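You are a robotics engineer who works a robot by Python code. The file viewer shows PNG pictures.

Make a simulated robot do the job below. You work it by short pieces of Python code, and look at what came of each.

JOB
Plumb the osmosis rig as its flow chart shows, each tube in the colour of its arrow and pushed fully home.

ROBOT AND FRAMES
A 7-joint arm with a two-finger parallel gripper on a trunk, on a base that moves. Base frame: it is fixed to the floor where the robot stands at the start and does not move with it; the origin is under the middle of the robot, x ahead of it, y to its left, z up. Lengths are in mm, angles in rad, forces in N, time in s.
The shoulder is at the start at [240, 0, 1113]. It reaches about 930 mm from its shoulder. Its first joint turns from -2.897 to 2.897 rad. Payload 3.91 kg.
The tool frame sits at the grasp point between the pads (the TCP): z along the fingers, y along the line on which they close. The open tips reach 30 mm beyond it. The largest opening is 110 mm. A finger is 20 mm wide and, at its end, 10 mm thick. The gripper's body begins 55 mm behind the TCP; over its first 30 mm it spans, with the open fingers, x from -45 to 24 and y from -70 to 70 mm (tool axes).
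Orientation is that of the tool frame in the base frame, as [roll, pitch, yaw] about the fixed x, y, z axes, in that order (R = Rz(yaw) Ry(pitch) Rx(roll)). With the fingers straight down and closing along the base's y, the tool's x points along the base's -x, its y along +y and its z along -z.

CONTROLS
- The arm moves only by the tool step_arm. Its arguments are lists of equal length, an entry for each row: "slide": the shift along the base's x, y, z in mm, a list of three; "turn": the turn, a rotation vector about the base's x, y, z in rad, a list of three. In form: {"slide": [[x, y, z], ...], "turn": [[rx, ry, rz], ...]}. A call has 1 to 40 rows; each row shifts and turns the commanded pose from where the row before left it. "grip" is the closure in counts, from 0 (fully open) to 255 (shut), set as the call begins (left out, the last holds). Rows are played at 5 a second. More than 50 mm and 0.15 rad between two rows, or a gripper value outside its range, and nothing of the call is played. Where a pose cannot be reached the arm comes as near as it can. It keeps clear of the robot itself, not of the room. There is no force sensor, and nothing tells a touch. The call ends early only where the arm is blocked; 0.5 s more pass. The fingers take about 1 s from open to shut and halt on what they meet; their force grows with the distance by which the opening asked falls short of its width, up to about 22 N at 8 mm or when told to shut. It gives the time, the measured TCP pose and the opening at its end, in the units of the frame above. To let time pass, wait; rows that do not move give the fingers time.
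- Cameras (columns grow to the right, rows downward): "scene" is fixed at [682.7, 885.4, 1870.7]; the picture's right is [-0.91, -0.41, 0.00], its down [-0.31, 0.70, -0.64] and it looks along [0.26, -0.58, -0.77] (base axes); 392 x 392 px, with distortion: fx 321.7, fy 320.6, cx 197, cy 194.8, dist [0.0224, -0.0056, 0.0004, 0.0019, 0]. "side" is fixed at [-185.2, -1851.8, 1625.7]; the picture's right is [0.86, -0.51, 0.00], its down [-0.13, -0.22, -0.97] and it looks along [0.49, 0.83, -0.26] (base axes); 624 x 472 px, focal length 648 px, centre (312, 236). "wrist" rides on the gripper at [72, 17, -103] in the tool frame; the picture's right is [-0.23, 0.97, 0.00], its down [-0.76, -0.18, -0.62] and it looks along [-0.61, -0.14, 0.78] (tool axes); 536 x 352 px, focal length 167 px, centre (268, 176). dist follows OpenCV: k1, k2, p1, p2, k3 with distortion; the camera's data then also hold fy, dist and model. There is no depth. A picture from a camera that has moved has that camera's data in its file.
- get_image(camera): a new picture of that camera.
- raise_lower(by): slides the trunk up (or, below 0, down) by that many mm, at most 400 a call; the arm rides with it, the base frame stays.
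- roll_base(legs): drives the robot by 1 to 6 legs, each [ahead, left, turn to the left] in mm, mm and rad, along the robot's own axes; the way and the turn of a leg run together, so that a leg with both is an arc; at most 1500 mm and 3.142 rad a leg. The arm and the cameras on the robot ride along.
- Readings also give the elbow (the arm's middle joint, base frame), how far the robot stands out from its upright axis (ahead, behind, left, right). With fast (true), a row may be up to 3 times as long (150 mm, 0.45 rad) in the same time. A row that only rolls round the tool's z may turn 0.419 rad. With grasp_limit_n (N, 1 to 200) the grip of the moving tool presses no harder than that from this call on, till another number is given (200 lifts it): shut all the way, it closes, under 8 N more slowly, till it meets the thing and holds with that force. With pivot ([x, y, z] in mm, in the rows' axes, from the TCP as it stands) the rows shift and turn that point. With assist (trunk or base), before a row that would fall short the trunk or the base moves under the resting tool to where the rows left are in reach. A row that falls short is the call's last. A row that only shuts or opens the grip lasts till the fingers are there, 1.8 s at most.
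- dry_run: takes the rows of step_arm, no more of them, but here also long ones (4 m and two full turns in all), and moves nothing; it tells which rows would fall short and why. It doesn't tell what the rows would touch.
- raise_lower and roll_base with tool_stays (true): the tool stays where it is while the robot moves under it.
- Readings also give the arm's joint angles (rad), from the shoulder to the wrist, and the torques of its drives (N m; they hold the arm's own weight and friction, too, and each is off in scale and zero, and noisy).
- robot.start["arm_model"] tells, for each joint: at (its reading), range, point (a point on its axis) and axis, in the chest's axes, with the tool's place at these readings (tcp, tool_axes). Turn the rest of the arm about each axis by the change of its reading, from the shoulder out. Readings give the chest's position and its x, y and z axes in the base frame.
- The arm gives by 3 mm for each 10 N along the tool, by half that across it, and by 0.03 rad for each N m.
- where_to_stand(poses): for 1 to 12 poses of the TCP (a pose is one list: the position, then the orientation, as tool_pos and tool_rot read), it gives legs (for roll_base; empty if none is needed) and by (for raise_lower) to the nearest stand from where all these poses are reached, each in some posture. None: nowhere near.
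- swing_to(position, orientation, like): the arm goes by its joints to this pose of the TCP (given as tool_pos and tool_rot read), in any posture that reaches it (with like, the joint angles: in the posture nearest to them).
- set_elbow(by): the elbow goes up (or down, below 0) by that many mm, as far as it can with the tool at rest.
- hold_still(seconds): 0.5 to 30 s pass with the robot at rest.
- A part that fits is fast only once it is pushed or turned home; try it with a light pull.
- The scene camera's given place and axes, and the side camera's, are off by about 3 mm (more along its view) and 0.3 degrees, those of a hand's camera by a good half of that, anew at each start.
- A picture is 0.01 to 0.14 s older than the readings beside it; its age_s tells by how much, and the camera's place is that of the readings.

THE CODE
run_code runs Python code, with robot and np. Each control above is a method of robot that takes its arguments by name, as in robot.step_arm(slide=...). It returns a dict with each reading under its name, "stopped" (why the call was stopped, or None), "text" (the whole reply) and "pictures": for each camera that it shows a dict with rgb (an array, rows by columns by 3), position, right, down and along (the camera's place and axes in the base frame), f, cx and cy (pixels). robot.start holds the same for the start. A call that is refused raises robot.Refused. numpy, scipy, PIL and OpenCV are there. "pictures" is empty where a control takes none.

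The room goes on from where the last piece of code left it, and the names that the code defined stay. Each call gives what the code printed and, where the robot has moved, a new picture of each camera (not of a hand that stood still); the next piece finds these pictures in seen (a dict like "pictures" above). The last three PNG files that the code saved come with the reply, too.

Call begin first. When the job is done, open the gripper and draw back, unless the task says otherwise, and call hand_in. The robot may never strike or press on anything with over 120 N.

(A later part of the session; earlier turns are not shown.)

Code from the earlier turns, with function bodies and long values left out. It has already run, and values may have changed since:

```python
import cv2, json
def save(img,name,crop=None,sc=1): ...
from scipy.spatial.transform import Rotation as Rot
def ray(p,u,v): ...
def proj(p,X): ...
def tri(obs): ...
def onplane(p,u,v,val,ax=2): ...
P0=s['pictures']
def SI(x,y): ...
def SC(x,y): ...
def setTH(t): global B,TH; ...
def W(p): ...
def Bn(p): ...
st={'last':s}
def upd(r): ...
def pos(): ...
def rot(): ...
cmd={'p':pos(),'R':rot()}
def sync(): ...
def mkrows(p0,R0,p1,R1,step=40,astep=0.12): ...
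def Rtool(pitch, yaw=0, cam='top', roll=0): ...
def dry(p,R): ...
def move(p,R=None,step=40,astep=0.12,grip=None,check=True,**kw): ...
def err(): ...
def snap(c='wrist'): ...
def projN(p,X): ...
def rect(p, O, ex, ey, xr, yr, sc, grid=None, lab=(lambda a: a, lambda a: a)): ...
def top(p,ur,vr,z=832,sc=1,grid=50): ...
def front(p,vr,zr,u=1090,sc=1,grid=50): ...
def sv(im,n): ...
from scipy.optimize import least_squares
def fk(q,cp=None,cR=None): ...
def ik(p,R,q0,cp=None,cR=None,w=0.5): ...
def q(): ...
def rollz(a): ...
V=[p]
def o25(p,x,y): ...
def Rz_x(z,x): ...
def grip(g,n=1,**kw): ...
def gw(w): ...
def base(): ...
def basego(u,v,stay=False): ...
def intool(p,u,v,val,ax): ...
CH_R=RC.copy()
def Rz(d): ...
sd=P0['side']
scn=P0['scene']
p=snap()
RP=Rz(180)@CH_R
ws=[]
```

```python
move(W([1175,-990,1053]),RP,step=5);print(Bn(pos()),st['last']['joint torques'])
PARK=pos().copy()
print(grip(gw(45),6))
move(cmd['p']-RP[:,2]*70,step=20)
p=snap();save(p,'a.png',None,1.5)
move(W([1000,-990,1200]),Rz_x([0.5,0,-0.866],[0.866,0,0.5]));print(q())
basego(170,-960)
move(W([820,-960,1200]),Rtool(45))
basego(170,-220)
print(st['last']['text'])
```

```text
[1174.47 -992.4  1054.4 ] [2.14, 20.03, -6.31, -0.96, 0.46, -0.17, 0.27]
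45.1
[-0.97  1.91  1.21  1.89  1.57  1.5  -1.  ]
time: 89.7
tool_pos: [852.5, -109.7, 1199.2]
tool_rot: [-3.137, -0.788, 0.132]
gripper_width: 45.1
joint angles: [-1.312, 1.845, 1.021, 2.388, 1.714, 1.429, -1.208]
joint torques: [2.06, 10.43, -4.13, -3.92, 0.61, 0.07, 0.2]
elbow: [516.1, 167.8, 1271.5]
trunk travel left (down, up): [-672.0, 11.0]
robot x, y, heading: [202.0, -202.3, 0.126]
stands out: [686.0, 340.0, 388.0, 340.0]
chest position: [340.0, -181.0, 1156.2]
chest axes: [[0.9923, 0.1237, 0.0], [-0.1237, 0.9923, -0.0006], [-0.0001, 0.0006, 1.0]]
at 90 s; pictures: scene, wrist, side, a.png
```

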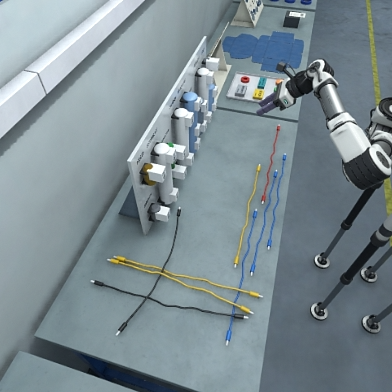

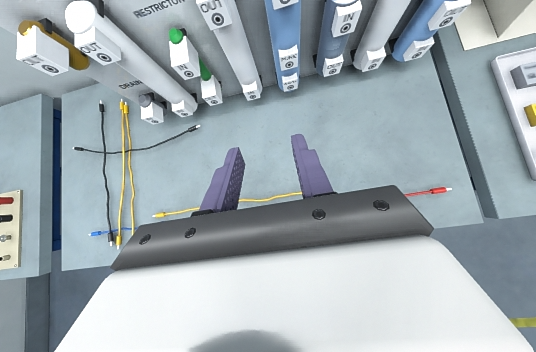

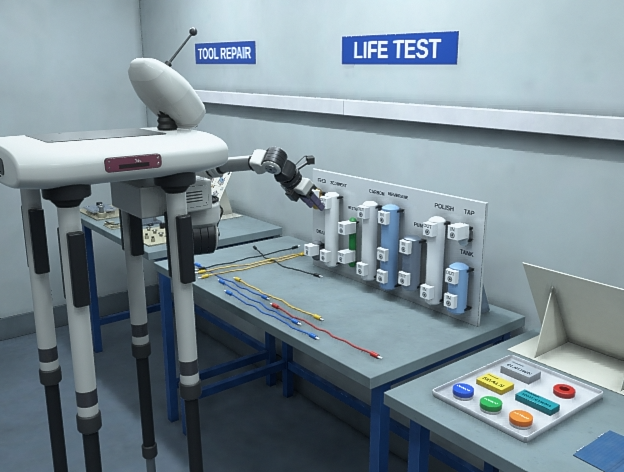

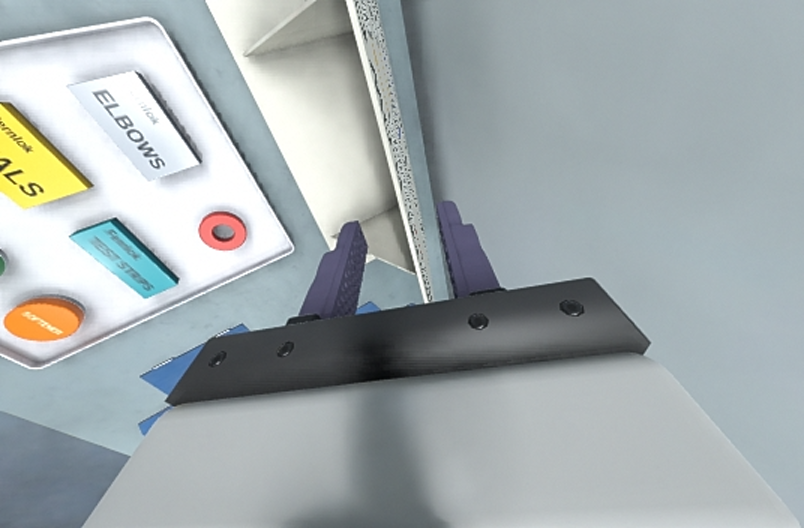

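```python
PORT={'FEED':(140,1117),'SED_OUT':(37,1107),'SED_IN':(37,894),'DRAIN':(140,894),'RES_IN':(-68,1030),'RES_OUT':(-68,915),'CAR_OUT':(-172,1107),'CAR_IN':(-172,894),
'MEM_IN':(-278,1107),'PURE':(-278,975),'WASTE':(-278,894),'PUMP_IN':(-380,1027),'PUMP_OUT':(-380,915),'POL_OUT':(-482,1107),'POL_IN':(-482,894),'TAP':(-584,1117),'TANK_OUT':(-584,976),'TANK_IN':(-584,894)}
r=upd(robot.raise_lower(by=-40,tool_stays=True));sync()
SV=[]
def look(P,R,**kw):
    move(W(P),R,**kw);upd(robot.hold_still(seconds=0.5));p=snap();p['cmd']=(cmd['p'].copy(),cmd['R'].copy());p['q']=q();return p
grip(0,1)
for z,vs in ((1090,[-540,-330,-120,90]),(900,[90,-15,-120,-225,-330,-430,-540])):
    for v in vs:
        SV.append(look([995,v,z],Rtool(18)));print(v,z,*err(),q(),st['last']['elbow'][2])
sv(front(SV[4],(-20,200),(840,1060),sc=3),'a.png')
sv(front(SV[7],(-400,-20),(840,1060),sc=3),'b.png')
```

```text
-540 1090 [-0.17 -1.74 -0.4 ] [-0.07  0.38  0.43] [-0.23  1.85  1.7   1.81  2.58  1.5  -1.75] 1214.0
-330 1090 [-0.36 -2.25 -0.3 ] [-0.07  0.38  0.43] [-0.83  1.9   1.64  2.15  2.63  1.24 -1.72] 1228.1
-120 1090 [-2.05 -1.24 -0.3 ] [-0.01 -0.02  0.25] [-1.36  1.82  1.6   2.16  2.66  0.78 -1.48] 1204.2
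90 1090 [-0.63 -1.78 -2.5 ] [-0.01 -0.02  0.2 ] [-1.59  1.88  1.73  1.81  2.37  0.2  -1.12] 1221.4
90 900 [ 0.79 -0.26 -0.9 ] [-0.01  0.04  0.14] [-1.6   1.28  1.72  1.71  2.53  0.27 -0.69] 1007.2
-15 900 [-0.36 -0.99 -0.1 ] [-0.01  0.04  0.2 ] [-1.57  1.    1.61  1.93  2.74  0.58 -0.65] 924.0
-120 900 [1.43 0.6  0.2 ] [ 0.01 -0.08  0.09] [-1.31  0.39  1.2   2.06  2.87  0.91 -0.15] 790.8
Traceback (most recent call last):
  File "code21", line 11, in <module>
    SV.append(look([995,v,z],Rtool(18)));print(v,z,*err(),q(),st['last']['elbow'][2])
              ~~~~^^^^^^^^^^^^^^^^^^^^^
  File "code21", line 7, in look
    move(W(P),R,**kw);upd(robot.hold_still(seconds=0.5));p=snap();p['cmd']=(cmd['p'].copy(),cmd['R'].copy());p['q']=q();return p
    ~~~~^^^^^^^^^^^^^
  File "code4", line 9, in move
    raise Exception('dry: '+t)
Exception: dry: would fall short: row 1, 2, 3 (row 1: joint 5 at its end (1 is at the shoulder); short by 31.0 mm and 0.0 rad; another posture of the arm reaches the last pose; with assist the robot looks for a place from which the rows are in reach)
at 107 s; pictures: scene, wrist, side
```

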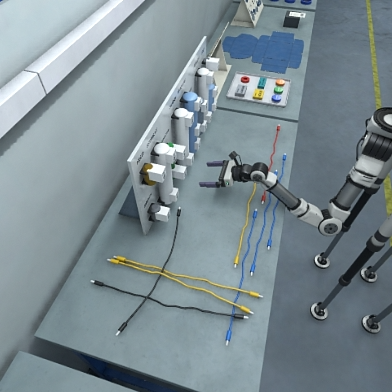

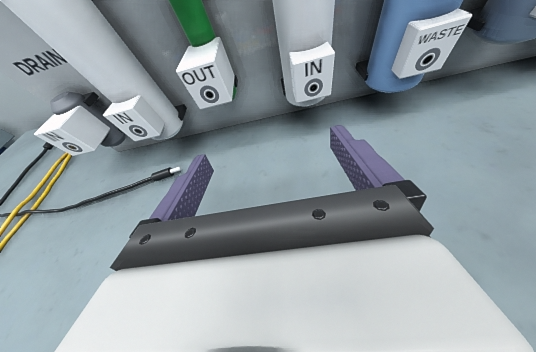

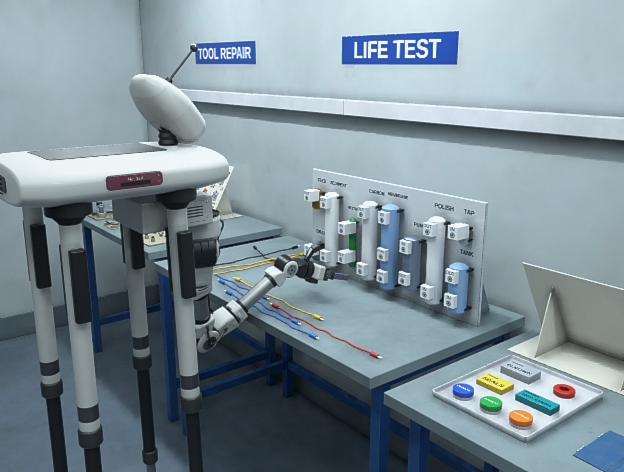

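```python
print(Bn(st['last']['elbow']),q())
r=upd(robot.set_elbow(by=60));print(r['text'])
move(W([980,-100,1000]),Rtool(40));print(Bn(st['last']['elbow']),q())
r=upd(robot.set_elbow(by=400));print(Bn(st['last']['elbow']),q(),err())
```

```text
[484.94 -95.22 790.8 ] [-1.31  0.39  1.2   2.06  2.87  0.91 -0.15]
time: 107.2
tool_pos: [1003.4, 17.8, 900.2]
tool_rot: [-3.141, -1.257, 0.142]
gripper_width: 109.7
joint angles: [-1.306, 0.396, 1.199, 2.059, 2.866, 0.913, -0.15]
joint torques: [1.73, 8.75, -1.8, 9.22, 0.04, -0.45, 0.17]
elbow: [493.4, -28.1, 790.8]
out of reach, approached as far as the arm can: row 1
trunk travel left (down, up): [-632.0, 51.0]
robot x, y, heading: [202.1, -202.5, 0.126]
stands out: [855.0, 340.0, 340.0, 340.0]
chest position: [340.9, -181.9, 1116.7]
chest axes: [[0.9923, 0.1237, 0.0], [-0.1237, 0.9923, 0.0], [0.0, 0.0, 1.0]]
[574.06   6.46 894.3 ] [-1.09  0.84  0.95  2.07  2.51  1.55 -0.36]
[ 539.17   66.79 1279.7 ] [-1.28  2.07  1.86  2.07  2.22  0.58 -1.36] (array([-0.16,  0.15,  1.  ]), array([-0.02, -0.13,  0.09]))
at 111 s; pictures: scene, wrist, side
```

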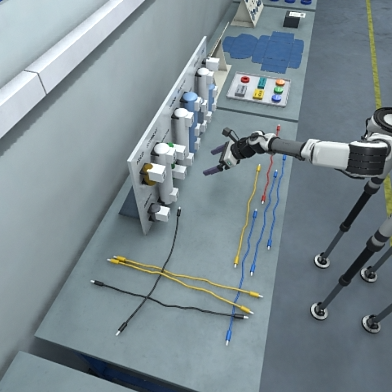

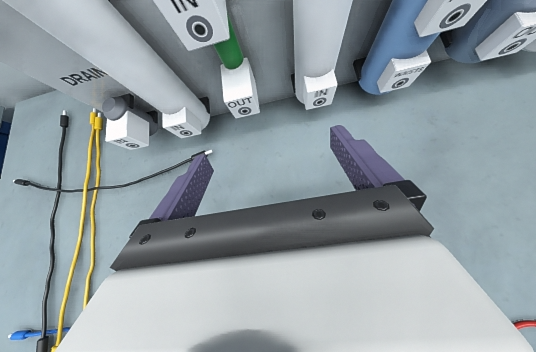

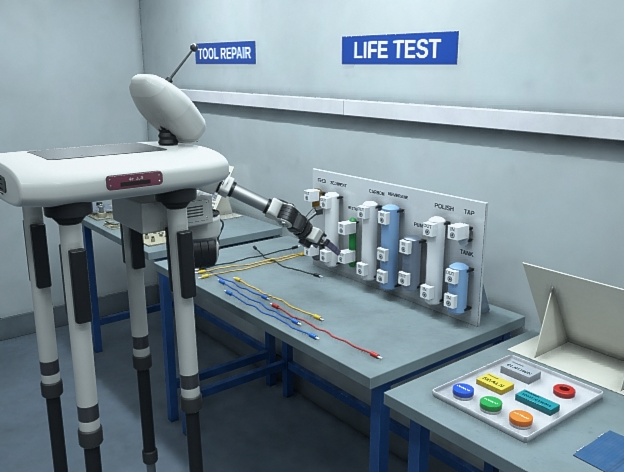

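```python
def move(p,R=None,step=40,astep=0.12,grip=None,check=True,chunk=6,**kw):
    if R is None: R=cmd['R']
    p=np.array(p,float)
    sl,tu=mkrows(cmd['p'],cmd['R'],p,R,step,astep)
    if check:
        s2,t2=mkrows(cmd['p'],cmd['R'],p,R,40,0.12)
        t=robot.dry_run(slide=s2[:40],turn=t2[:40])['text']
        if not t.startswith('every row'):
            raise Exception('dry: '+t)
    k=int(min(40,chunk*max(1,min(40/step,0.12/astep))))
    for i in range(0,len(sl),k):
        a=dict(slide=sl[i:i+k],turn=tu[i:i+k],**kw)
        if grip is not None: a['grip']=grip
        r=upd(robot.step_arm(**a))
        if r['stopped'] or 'out of reach' in r['text']:
            sync(); raise Exception('stopped '+r['text'])
        for a_,b_ in zip(a['slide'],a['turn']):
            cmd['p']=cmd['p']+a_;cmd['R']=Rot.from_rotvec(b_).as_matrix()@cmd['R']
        if r['elbow'][2]<1020:
            r=upd(robot.set_elbow(by=120));print('elbow raised',r['elbow'],q())
            if r['elbow'][2]<1000: raise Exception('elbow low')
    cmd['p']=p;cmd['R']=R
    return r
for P,R in [([1000,-225,930],Rtool(35)),([1000,-330,900],Rtool(32)),([1000,-430,900],Rtool(28)),([1000,-540,900],Rtool(25)),([1010,-480,1050],Rtool(30,-20)),([1000,-280,1030],Rtool(30,0,roll=40)),([1000,-180,1030],Rtool(30,0,roll=-40))]:
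    SV.append(look(P,R));print(P,*err(),q(),st['last']['elbow'][2])
sv(front(SV[4],(-20,200),(840,1060),sc=3),'a.png')
sv(front(SV[7],(-400,-20),(840,1060),sc=3),'b.png')
```

```text
[1000, -225, 930] [ 0.15 -1.41 -0.9 ] [ 0.02 -0.    0.03] [-1.02  1.7   1.84  2.08  2.62  0.99 -1.53] 1151.9
[1000, -330, 900] [-1.13  0.6   0.5 ] [-0.23  0.19 -0.2 ] [-0.77  1.6   1.85  2.04  2.73  1.2  -1.66] 1109.0
[1000, -430, 900] [-1.15  0.16 -1.9 ] [-0.18  0.06  0.07] [-0.5   1.52  1.85  1.93  2.83  1.36 -1.74] 1086.1
[1000, -540, 900] [1.04 0.83 0.  ] [ 0.16  0.2  -0.06] [-0.16  1.55  1.96  1.68  2.8   1.4  -1.91] 1120.5
[1010, -480, 1050] [ 0.3  -0.78 -1.6 ] [-0.19 -0.04 -0.04] [-0.52  1.91  1.77  1.92  2.44  0.92 -1.55] 1248.2
[1000, -280, 1030] [ 1.06  0.87 -1.1 ] [ 0.19 -0.18 -0.11] [-0.71  1.94  1.86  2.08  2.55  1.47 -1.21] 1248.1
[1000, -180, 1030] [ 0.99  0.71 -0.5 ] [-0.12  0.16  0.09] [-1.32  1.43  1.51  2.08  2.31  0.65 -1.47] 1069.8
at 126 s; pictures: scene, wrist, side, a.png, b.png
```

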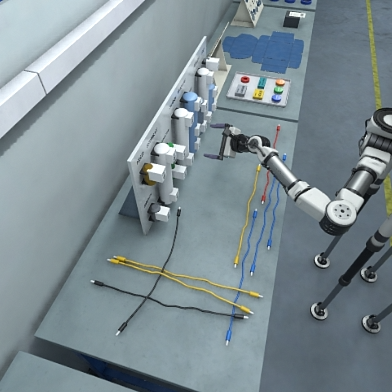

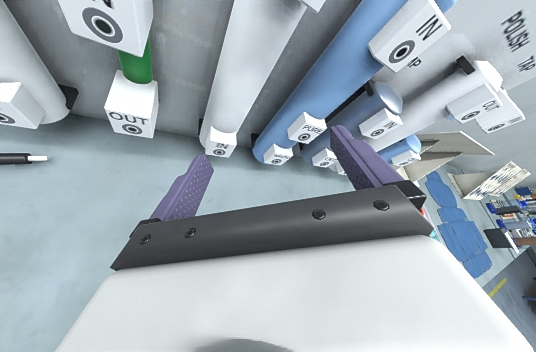

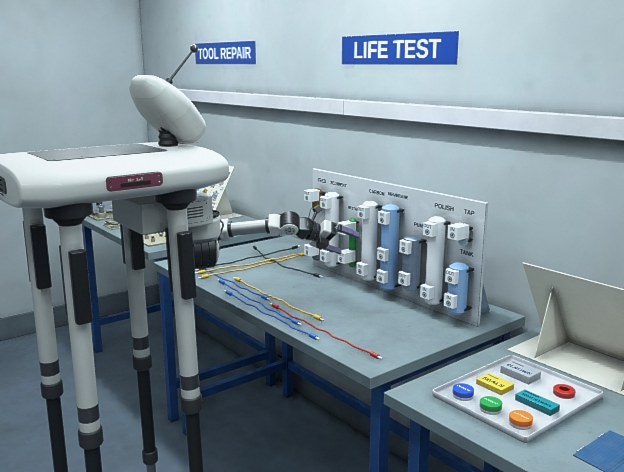

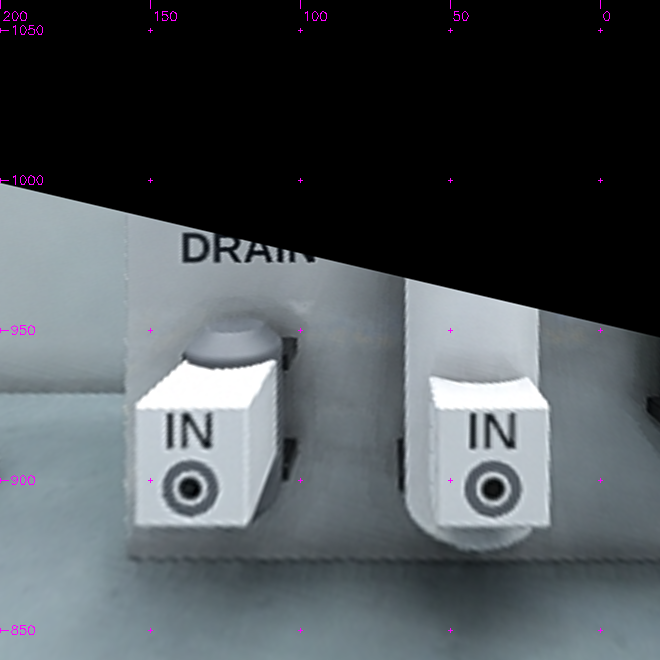

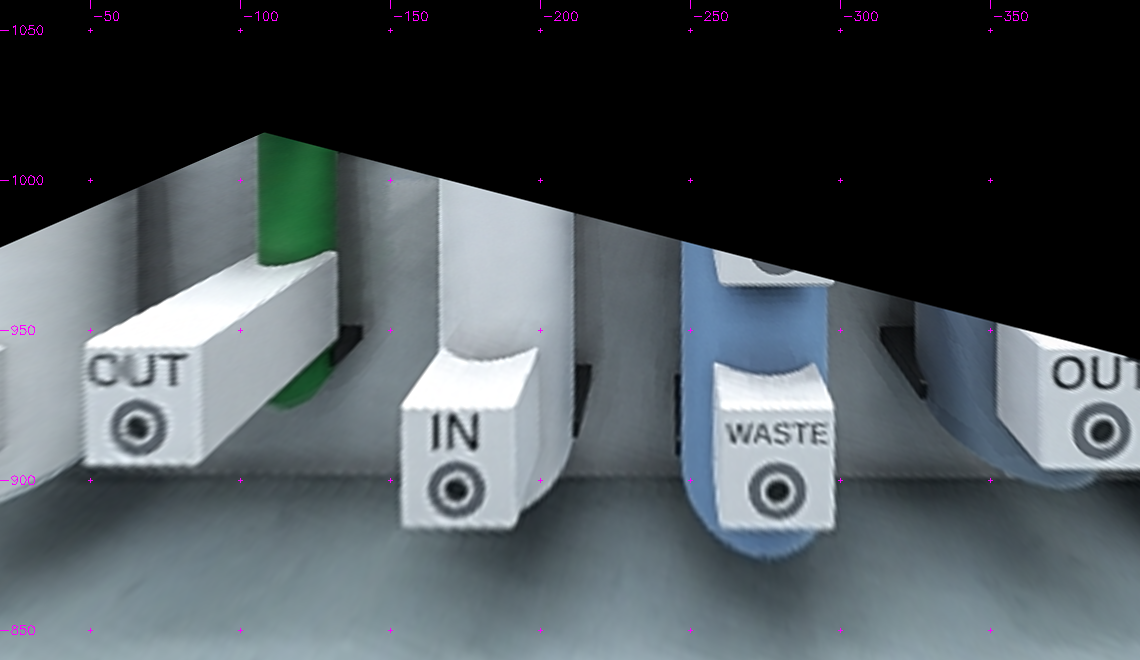

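```python
def ringT(sc=4,R=11.5):
    n=int(R*sc);y,x=np.mgrid[-n:n+1,-n:n+1]/sc;r_=np.hypot(x,y)
    t=np.ones_like(r_)*0.85;t[r_<9.5]=0.42;t[r_<5.9]=0.85;t[r_<3.7]=0.08
    return cv2.GaussianBlur(t.astype('f4'),(0,0),0.7*sc)
RT=ringT()
def findring(p,X,srch=10):
    u0,v0,z0=X;h=srch+11.5
    im=front(p,(v0-h,v0+h),(z0-h,z0+h),u=u0,sc=4,grid=None)
    g=im.astype('f4').mean(2)
    m=cv2.matchTemplate(g,RT,cv2.TM_CCOEFF_NORMED)
    j,i=np.unravel_index(np.argmax(m),m.shape);sco=m[j,i]
    if not(0<j<m.shape[0]-1 and 0<i<m.shape[1]-1): return None,0
    di=(m[j,i-1]-m[j,i+1])/(2*(m[j,i-1]-2*m[j,i]+m[j,i+1]));dj=(m[j-1,i]-m[j+1,i])/(2*(m[j-1,i]-2*m[j,i]+m[j+1,i]))
    n=RT.shape[0]//2
    return np.array([u0,v0+h-(i+di+n)/4,z0+h-(j+dj+n)/4]),sco
ALL=V+SV
names=list(PORT);obs=[]
for k,p in enumerate(ALL):
    for j,n in enumerate(names):
        X=np.array([1090,*PORT[n]])
        if np.linalg.norm(W(X)-p['position'])>380: continue
        Y,sco=findring(p,X)
        if Y is not None and sco>0.85: obs.append((k,j,proj(p,W(Y)),sco))
print(len(obs),[(n,sum(o[1]==j for o in obs)) for j,n in enumerate(names)])
# nominal cam in tool frame
Cs=[(p['tR'].T@(p['position']-p['tp']),p['tR'].T@np.stack([p['right'],p['down'],p['along']],1)) for p in ALL]
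print(np.array([c[0] for c in Cs]))
print([np.round(np.degrees(Rot.from_matrix(c[1]@Cs[0][1].T).as_rotvec()),2).tolist() for c in Cs])
```

```text
99 [('FEED', 3), ('SED_OUT', 4), ('SED_IN', 5), ('DRAIN', 3), ('RES_IN', 5), ('RES_OUT', 6), ('CAR_OUT', 5), ('CAR_IN', 8), ('MEM_IN', 8), ('PURE', 7), ('WASTE', 8), ('PUMP_IN', 6), ('PUMP_OUT', 7), ('POL_OUT', 5), ('POL_IN', 6), ('TAP', 2), ('TANK_OUT', 6), ('TANK_IN', 5)]
[[  72.53   16.86 -102.28]
 [  72.07   15.62 -104.69]
 [  72.44   16.69 -103.99]
 [  72.49   15.67 -105.25]
 [  70.86   16.2  -102.48]
 [  72.52   16.66 -102.66]
 [  71.42   16.91 -104.04]
 [  71.47   15.76 -103.57]
 [  73.06   17.01 -103.35]
 [  72.17   16.68 -103.83]
 [  70.84   16.84 -105.09]
 [  72.33   16.46 -104.06]
 [  71.53   18.21 -104.12]
 [  72.83   16.06 -103.99]
 [  72.47   18.03 -103.24]
 [  71.82   17.54 -104.73]
 [  71.54   18.14 -103.16]
 [  72.69   16.82 -102.59]
 [  72.51   16.68 -104.65]
 [  71.51   16.82 -103.46]]
[[-0.0, -0.0, -0.0], [-0.27, 0.14, 0.05], [0.13, 0.13, 0.01], [0.01, 0.15, -0.0], [0.14, 0.14, -0.02], [-0.12, 0.05, 0.15], [-0.32, 0.14, 0.08], [-0.24, 0.06, 0.09], [0.0, 0.13, 0.1], [-0.01, 0.06, 0.09], [0.04, 0.13, 0.06], [0.09, 0.25, 0.06], [0.03, 0.16, 0.02], [-0.07, 0.01, 0.09], [0.13, 0.1, 0.0], [-0.14, 0.11, 0.05], [-0.01, 0.14, -0.0], [0.02, 0.06, 0.05], [-0.1, 0.09, 0.09], [-0.14, 0.15, 0.03]]
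at 126 s; pictures: none, as the robot has not moved
```

```python
CP=np.mean([c[0] for c in Cs],0);CR=Rot.from_matrix([c[1] for c in Cs]).mean().as_matrix()
def camfrom(p,src):
    if src=='cam': return np.array(p['position']),Rot.from_matrix(np.stack([p['right'],p['down'],p['along']],1)).as_matrix()
    tp,tR=(p['tp'],p['tR']) if src=='tool' else p['cmd']
    return tp+tR@CP,tR@CR
def BA(src,ob,fitf=False):
    cams={k:camfrom(ALL[k],src) for k in set(o[0] for o in ob)}
    def f(x):
        dR=Rot.from_rotvec(x[3:6]/100).as_matrix();res=[]
        for k,j,uv,sco in ob:
            c,R=cams[k];c=c+R@x[:3];R=R@dR
            d=R.T@(W(x[7+3*j:10+3*j])-c)
            res+=list(np.array([268,176])+(166.9+x[6])*d[:2]/d[2]-uv)
        return np.r_[res,x[:3]*0.1,x[3:6]*0.5,x[6]*(0.01 if fitf else 100)]
    x0=np.r_[np.zeros(7),np.array([[1090,*PORT[n]] for n in names]).ravel()]
    o=least_squares(f,x0,loss='soft_l1');return o.x,o.fun[:-7].reshape(-1,2)
ob2=[o for o in obs if o[0]>=len(V)]
for src in ('cam','tool','cmd'):
    x,res=BA(src,ob2);print(src,x[:7],res.std(0))
x,res=BA('cam',obs,True);print(x[:7],res.std(0))
x,res=BA('cam',obs);print(x[:7],res.std(0))
for n,X in zip(names,x[7:].reshape(-1,3)):print(n,X)
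for k in range(len(ALL)):
    rr=[r_ for r_,o in zip(res,obs) if o[0]==k]
    if rr: print(k,len(rr),np.mean(rr,0),np.std(rr,0))
```

```text
cam [ 1.79 -3.72  0.07 -0.   -0.15 -0.03 -0.  ] [0.37 0.52]
tool [ 1.18 -1.23 -0.19  0.1   0.02  0.06  0.  ] [0.32 0.44]
cmd [ 1.45 -2.89 -0.15 -0.31  0.28  0.   -0.  ] [0.75 0.69]
[ 1.86 -2.35 -0.06 -0.02 -0.02  0.04 -0.16] [0.43 0.5 ]
[ 1.9  -2.32 -0.22 -0.01 -0.03  0.04 -0.  ] [0.43 0.5 ]
FEED [1090.68  134.74 1119.63]
SED_OUT [1090.28   34.92 1109.6 ]
SED_IN [1090.59   34.12  899.49]
DRAIN [1091.78  134.61  898.93]
RES_IN [1090.35  -70.76 1029.39]
RES_OUT [1089.92  -71.02  919.8 ]
CAR_OUT [1089.68 -175.26 1109.59]
CAR_IN [1089.36 -175.82  899.97]
MEM_IN [1088.95 -280.42 1109.84]
PURE [1089.22 -280.61  979.68]
WASTE [1088.46 -281.04  899.99]
PUMP_IN [1088.35 -385.67 1029.55]
PUMP_OUT [1088.33 -385.9   919.78]
POL_OUT [1087.7  -486.05 1109.53]
POL_IN [1088.04 -485.95  899.65]
TAP [1096.31 -588.25 1115.51]
TANK_OUT [1086.94 -585.72  979.92]
TANK_IN [1087.6  -586.67  899.59]
1 5 [-0.09  0.06] [0.24 0.28]
2 4 [ 0.52 -0.25] [0.4  0.21]
3 6 [ 0.19 -0.24] [0.24 0.18]
4 4 [ 0.48 -0.01] [0.05 0.11]
5 5 [0.09 0.22] [0.22 0.28]
6 6 [-0.47  0.01] [0.37 0.17]
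7 9 [ 0.02 -0.88] [0.24 0.31]
8 9 [0.41 0.27] [0.21 0.16]
9 4 [-0.   -0.56] [0.21 0.14]
10 3 [-0.4  -0.68] [0.07 0.21]
11 4 [0.45 0.61] [0.15 0.03]
12 5 [-0.6  -0.18] [0.18 0.12]
13 5 [0.31 0.26] [0.23 0.17]
14 4 [-0.14 -0.08] [0.27 0.15]
15 5 [ 0.3  -0.77] [0.31 0.18]
16 4 [-0.51  0.56] [0.38 0.07]
17 6 [-0.01  0.53] [0.28 0.17]
18 5 [0.09 0.18] [0.19 0.07]
19 6 [-0.45  0.55] [0.41 0.17]
at 126 s; pictures: none, as the robot has not moved
```

```python
def avgcam(p):
    c1,R1=camfrom(p,'cam');c2,R2=camfrom(p,'tool')
    return (c1+c2)/2,Rot.from_matrix([R1,R2]).mean().as_matrix()
_cf=camfrom
def camfrom(p,src):
    if src=='avg':
        c1,R1=_cf(p,'cam');c2,R2=_cf(p,'tool');return (c1+c2)/2,Rot.from_matrix([R1,R2]).mean().as_matrix()
    return _cf(p,src)
x,res=BA('avg',obs);print(x[:7],res.std(0));HE=x[:6].copy()
PX={n:X for n,X in zip(names,x[7:].reshape(-1,3))}
for n in PX: print(n,PX[n])
move(W([900,-100,1100]),Rtool(70))
upd(robot.set_elbow(by=150))
basego(170,150)
p=look([900,380,1020],Rtool(75));print(q())
sv(top(p,(680,1330),(0,650),z=830,sc=2),'a.png')
```

```text
[ 1.34 -2.72 -0.11 -0.08  0.    0.07  0.  ] [0.28 0.37]
FEED [1090.98  135.21 1119.42]
SED_OUT [1090.42   35.28 1109.54]
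SED_IN [1091.03   34.32  899.63]
DRAIN [1092.02  134.51  899.44]
RES_IN [1090.21  -70.27 1029.65]
RES_OUT [1090.13  -70.6   919.97]
CAR_OUT [1089.87 -174.79 1109.55]
CAR_IN [1089.46 -175.37  900.08]
MEM_IN [1089.23 -279.98 1109.84]
PURE [1089.83 -280.22  979.36]
WASTE [1088.85 -280.39  900.07]
PUMP_IN [1088.8  -385.47 1029.53]
PUMP_OUT [1088.37 -385.2   920.11]
POL_OUT [1087.99 -485.54 1109.67]
POL_IN [1088.25 -485.21  899.74]
TAP [1092.5  -586.61 1117.64]
TANK_OUT [1087.41 -585.65  979.98]
TANK_IN [1088.44 -585.95  899.31]
[-1.41  1.78  1.49  1.79  1.45  1.36 -0.41]
at 135 s; pictures: scene, wrist, side, a.png
```

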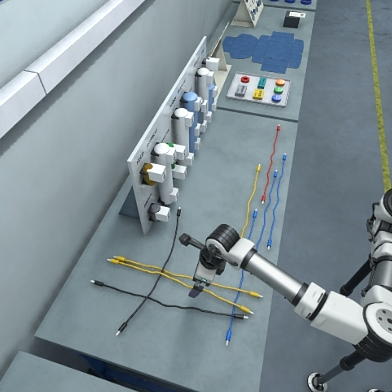

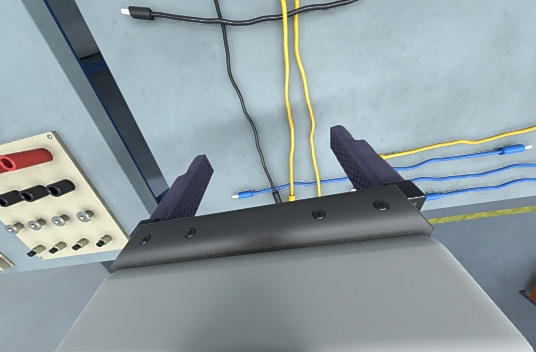

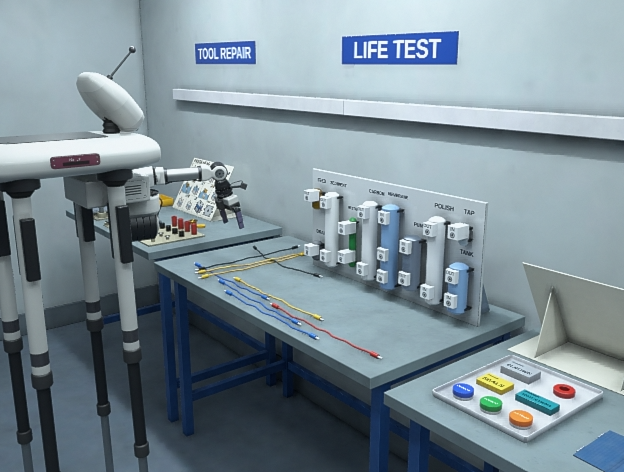

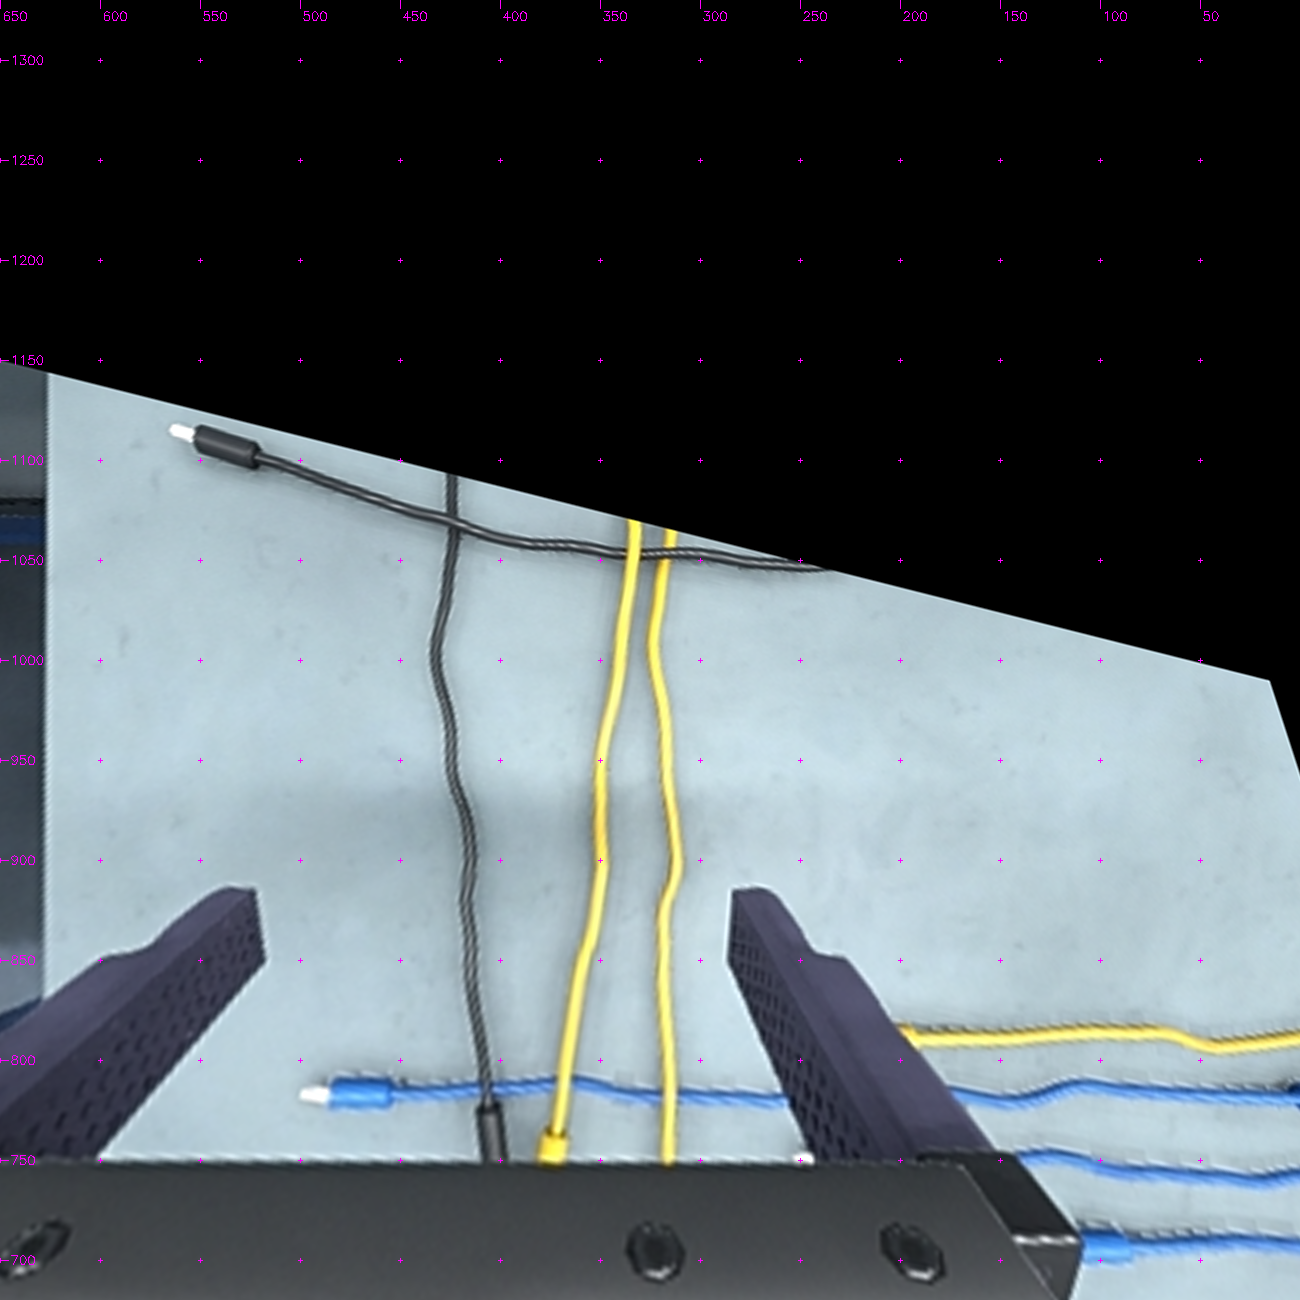

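```python
def jac():
    qq=q();p0,_,_=fk(qq);J=np.zeros((3,7))
    for i in range(7):
        d=np.zeros(7);d[i]=1e-4;J[:,i]=(fk(qq+d)[0]-p0)/1e-4/1000
    return J
def tau(): return np.array(st['last']['joint torques'])
WT=1/np.array([0.5,0.6,0.4,0.4,0.1,0.1,0.1])
def force(t0):
    # force the tool exerts on the world, bench axes
    J=jac();return Bn(np.linalg.lstsq(J.T*WT[:,None],(tau()-t0)*WT,rcond=None)[0])
def probe(d,n,step=1.5,flim=7,verbose=True):
    d=np.array(d,float);t0=tau();out=[]
    for k in range(n):
        move(cmd['p']+W(d)*step,check=False);F=force(t0);out.append((Bn(cmd['p']),Bn(pos()),F))
        if verbose: print(*out[-1])
        if abs(F@d)>flim: break
    return out
grip(gw(20),1)
move(W([930,180,900]),Rtool(90));move(W([930,180,863]),step=15)
o=probe([0,0,-1],10)
move(W([930,180,900]));move(W([930,180,900]),Rtool(40));move(W([930,180,860]),step=15)
o=probe([0,0,-1],12)
move(W([930,180,900]));print(q())
```

```text
[930.  180.  861.5] [931.52 180.77 861.7 ] [-0.12 -0.32 -0.83]
[930. 180. 860.] [930.7  179.27 861.6 ] [ 0.22 -0.07 -0.27]
[930.  180.  858.5] [931.58 180.46 859.8 ] [ 0.5  -0.09 -0.33]
[930. 180. 857.] [930.89 179.85 859.9 ] [ 0.39 -0.2  -0.55]
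[930.  180.  855.5] [930.4  180.02 857.2 ] [-0.15 -0.31 -0.34]
[930. 180. 854.] [931.12 178.61 856.2 ] [-0.39  0.02  0.25]
[930.  180.  852.5] [930.48 178.39 854.8 ] [ 0.64 -0.05 -0.81]
[930. 180. 851.] [930.41 179.31 853.6 ] [ 0.22 -0.52 -0.79]
[930.  180.  849.5] [930.69 179.17 852.1 ] [ 0.07 -0.18 -0.87]
[930. 180. 848.] [929.8  178.59 851.  ] [ 0.22 -0.26 -0.42]
[930.  180.  858.5] [929.09 180.   860.3 ] [-0.94 -0.53  0.31]
[930. 180. 857.] [929.9  178.57 858.7 ] [ 1.38 -0.18 -1.21]
[930.  180.  855.5] [929.93 179.48 856.4 ] [ 0.64 -0.53 -0.65]
[930. 180. 854.] [929.53 178.83 856.9 ] [ 0.41 -0.48 -0.57]
[930.  180.  852.5] [930.24 178.83 855.2 ] [-0.37  0.17  0.15]
[930. 180. 851.] [931.32 178.58 852.4 ] [-0.02 -0.04  0.02]
[930.  180.  849.5] [931.38 177.56 852.1 ] [-0.22 -0.15 -0.63]
[930. 180. 848.] [931.1  178.51 850.7 ] [ 0.25 -0.41 -0.41]
[930.  180.  846.5] [929.97 179.78 848.2 ] [ 1.39 -0.46 -1.08]
[930. 180. 845.] [930.65 179.58 846.9 ] [-0.27 -0.55 -0.77]
[930.  180.  843.5] [930.55 179.6  846.8 ] [ 0.19 -0.63 -4.96]
[930. 180. 842.] [930.55 179.6  846.8 ] [ 0.92 -0.76 -7.1 ]
[-1.2   1.55  1.83  2.24  2.62  1.06 -1.39]
at 156 s; pictures: scene, wrist, side
```

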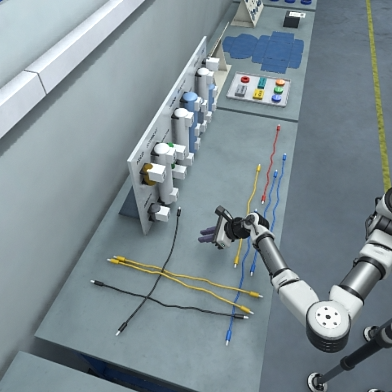

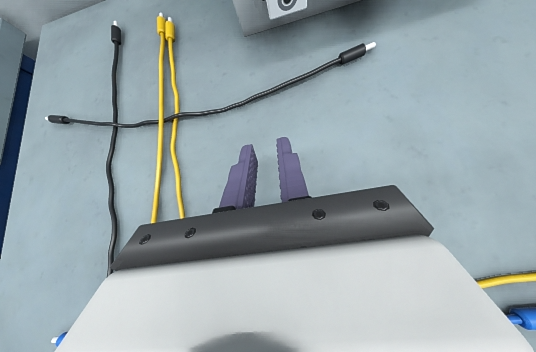

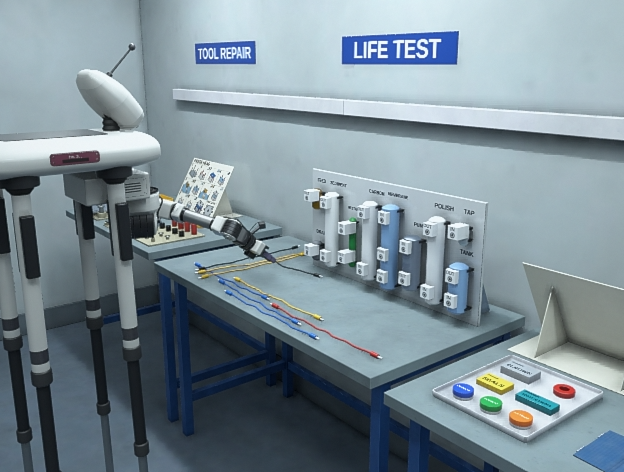

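```python
ZT=820.
def cal(p):
    c,R=camfrom(p,'avg');c=c+R@HE[:3];R=R@Rot.from_rotvec(HE[3:6]/100).as_matrix()
    d=dict(p);d.update(position=c,right=R[:,0],down=R[:,1],along=R[:,2],f=166.9,raw=p)
    # tool pose that goes with this camera pose
    d['tR']=R@CR2.T;d['tp']=c-d['tR']@CP2
    return d
CR2=CR@Rot.from_rotvec(HE[3:6]/100).as_matrix();CP2=CP+CR@HE[:3];print(CP2)
def shot():
    return cal(snap())
def settle(): upd(robot.hold_still(seconds=0.5))
move(W([900,250,950]),Rtool(70))
move(W([815,365,900]),Rtool(80),grip=gw(26));settle();p=shot();print(q(),err())
sv(top(p,(720,940),(280,450),z=825,sc=5,grid=10),'a.png')
```

```text
[  73.89   18.59 -102.16]
[-1.54  1.8   1.75  2.07  1.54  1.16 -0.53] (array([-0.15, -0.97,  1.4 ]), array([-0.09,  0.09,  0.27]))
at 160 s; pictures: scene, wrist, side, a.png
```

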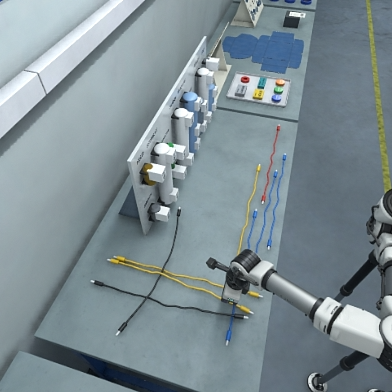

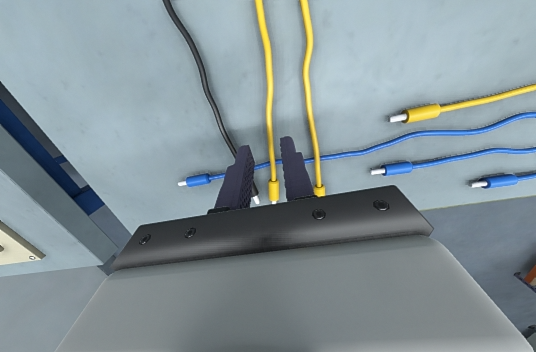

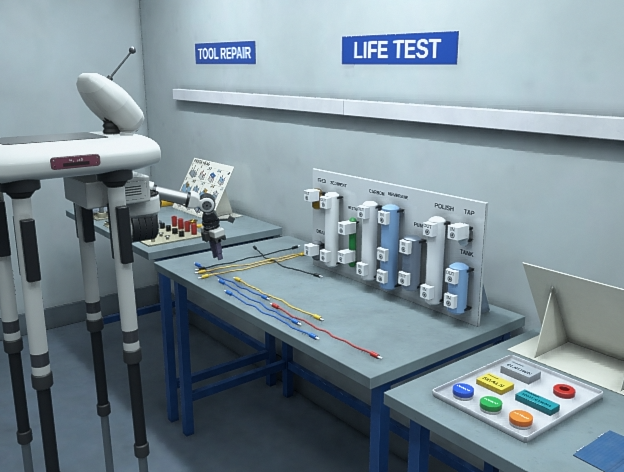

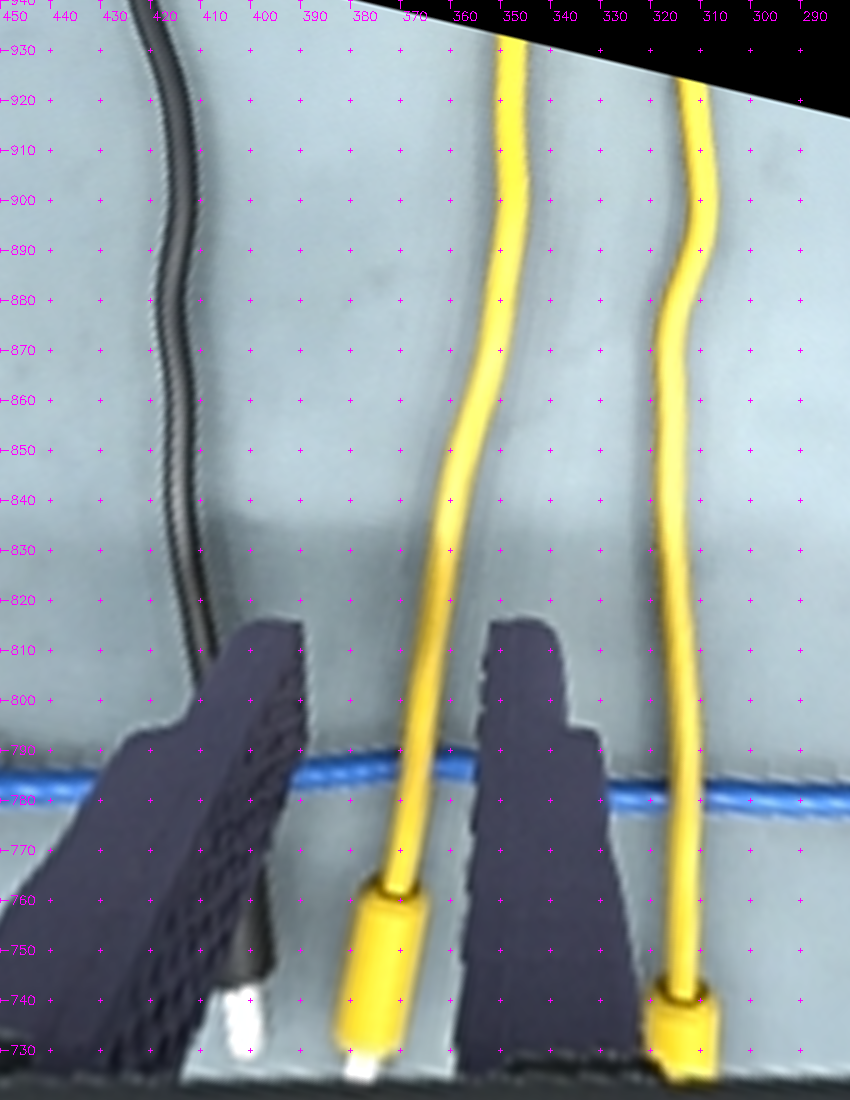

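```python
move(W([812,364.5,880]),Rtool(90,-8));move(W([812,364.5,850.5]),step=12);print(Bn(pos()))
print(grip(255,8,grasp_limit_n=10))
move(W([812,364,900]),step=15)
save(snap(),'a.png',None,1.5)
move(W([860,360,1150]),Rtool(80,-8),step=25);print(q(),st['last']['gripper_width'])
```

```text
[811.65 362.75 854.3 ]
5.4
[-1.42  1.96  1.27  1.71  1.18  1.63 -0.25] 5.4
at 169 s; pictures: scene, wrist, side, a.png
```

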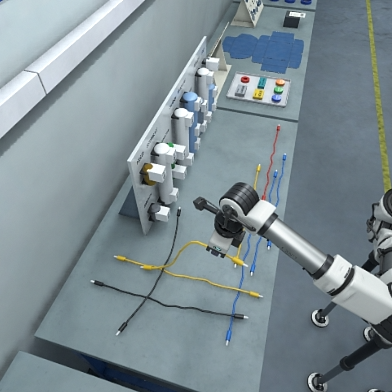

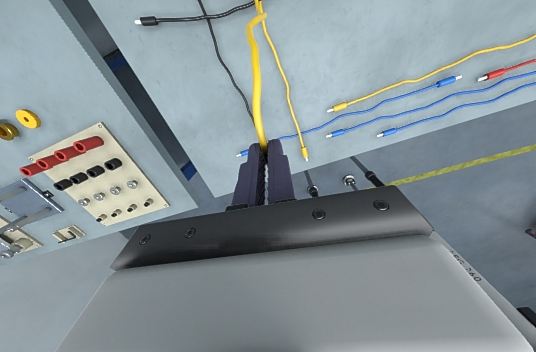

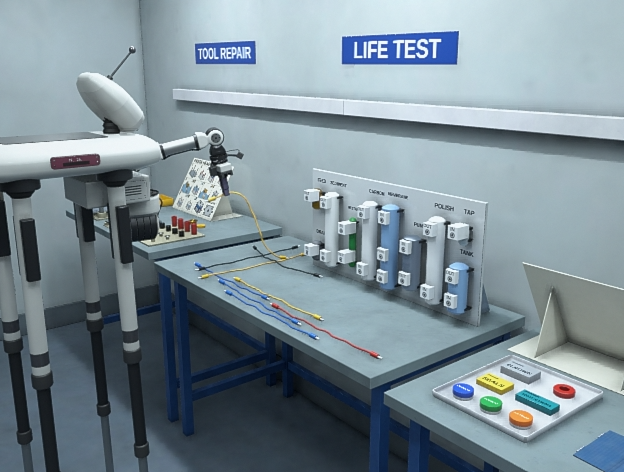

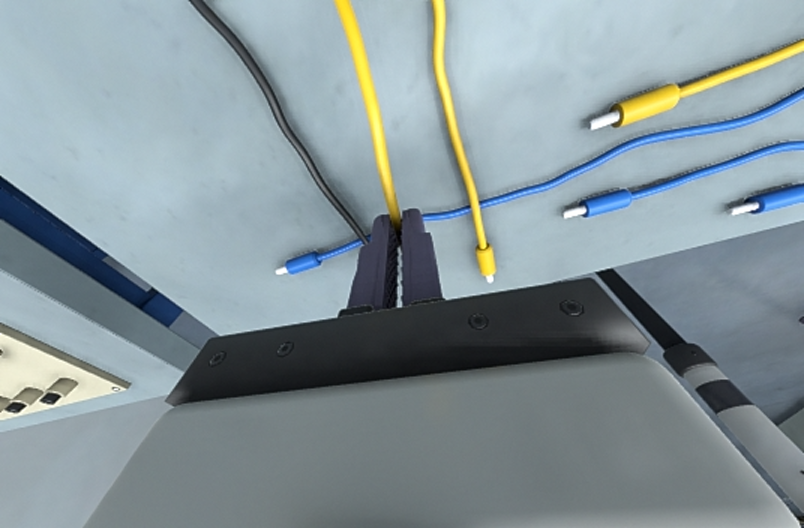

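```python
move(W([860,340,1290]),Rtool(80,-8),step=25);print(q())
save(snap('side'),'a.png',(130,100,400,340),3)
move(W([860,250,1290]),Rtool(80,80),step=25);print(q())
```

```text
[-1.26  2.06  1.07  1.41  1.15  1.92 -0.24]
Traceback (most recent call last):
  File "code30", line 4, in <module>
    move(W([860,250,1290]),Rtool(80,80),step=25);print(q())
    ~~~~^^^^^^^^^^^^^^^^^^^^^^^^^^^^^^^^^^^^^^^^
  File "code23", line 10, in move
    raise Exception('dry: '+t)
Exception: dry: would fall short: row 12, 13 (row 12: joint 2, 6 at its end (1 is at the shoulder); short by 7.0 mm and 0.105 rad; another posture of the arm reaches the last pose; with assist the robot looks for a place from which the rows are in reach)
at 172 s; pictures: scene, wrist, side, a.png
```

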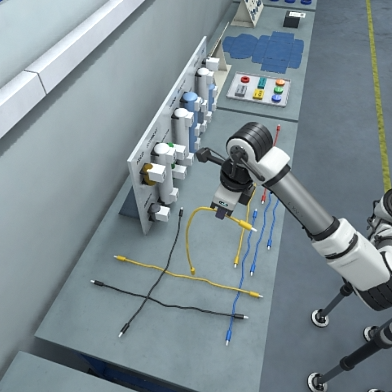

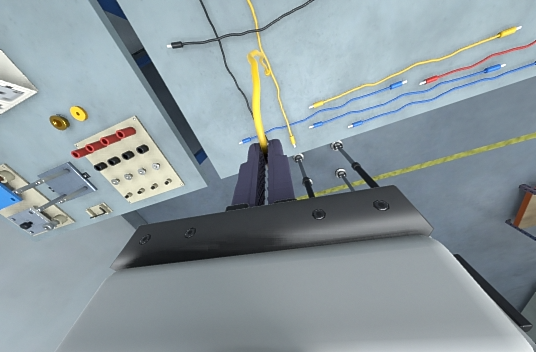

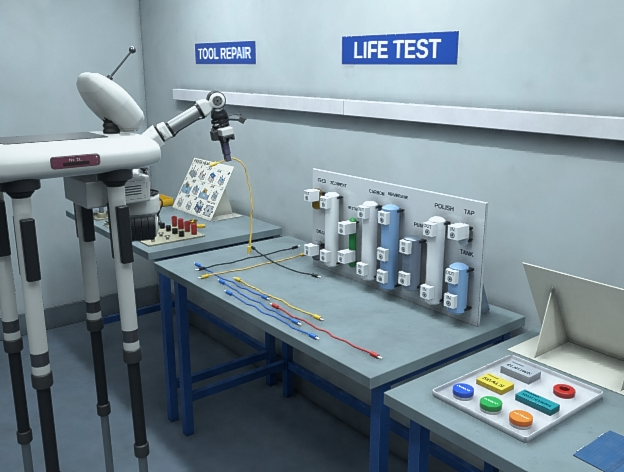

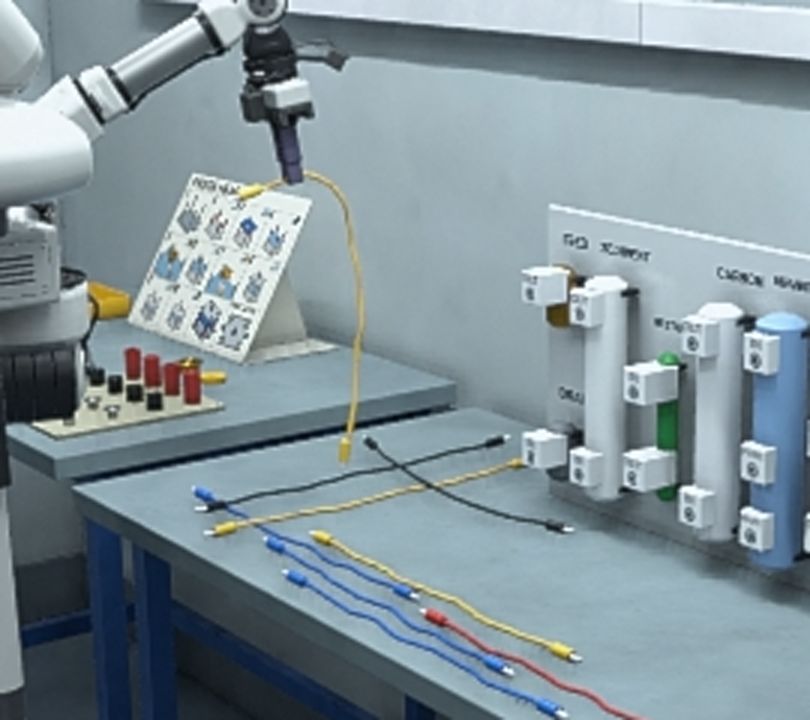

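```python
move(W([820,150,1270]),Rtool(75,0),step=25)
move(W([850,60,1240]),Rtool(88,88),step=25);print(q())
basego(150,-150)
move(W([855,-300,1120]),Rtool(90,90),step=25);print(q())
move(W([855,-470,950]),Rtool(90,90),step=25);print(q())
move(W([855,-560,862]),Rtool(90,90),step=20);print(q())
settle()
sv(top(snap('scene'),(620,1350),(-800,700),z=826,sc=1),'a.png')
```

```text
[-0.76  2.16  1.23  1.57  0.97  1.88 -2.54]
[-0.64  2.03  1.42  1.7   1.09  1.65 -2.69]
[-0.17  1.82  1.73  1.56  1.31  1.42 -2.93]
[ 0.1   1.67  1.84  1.29  1.4   1.34 -2.93]
at 210 s; pictures: scene, wrist, side, a.png
```

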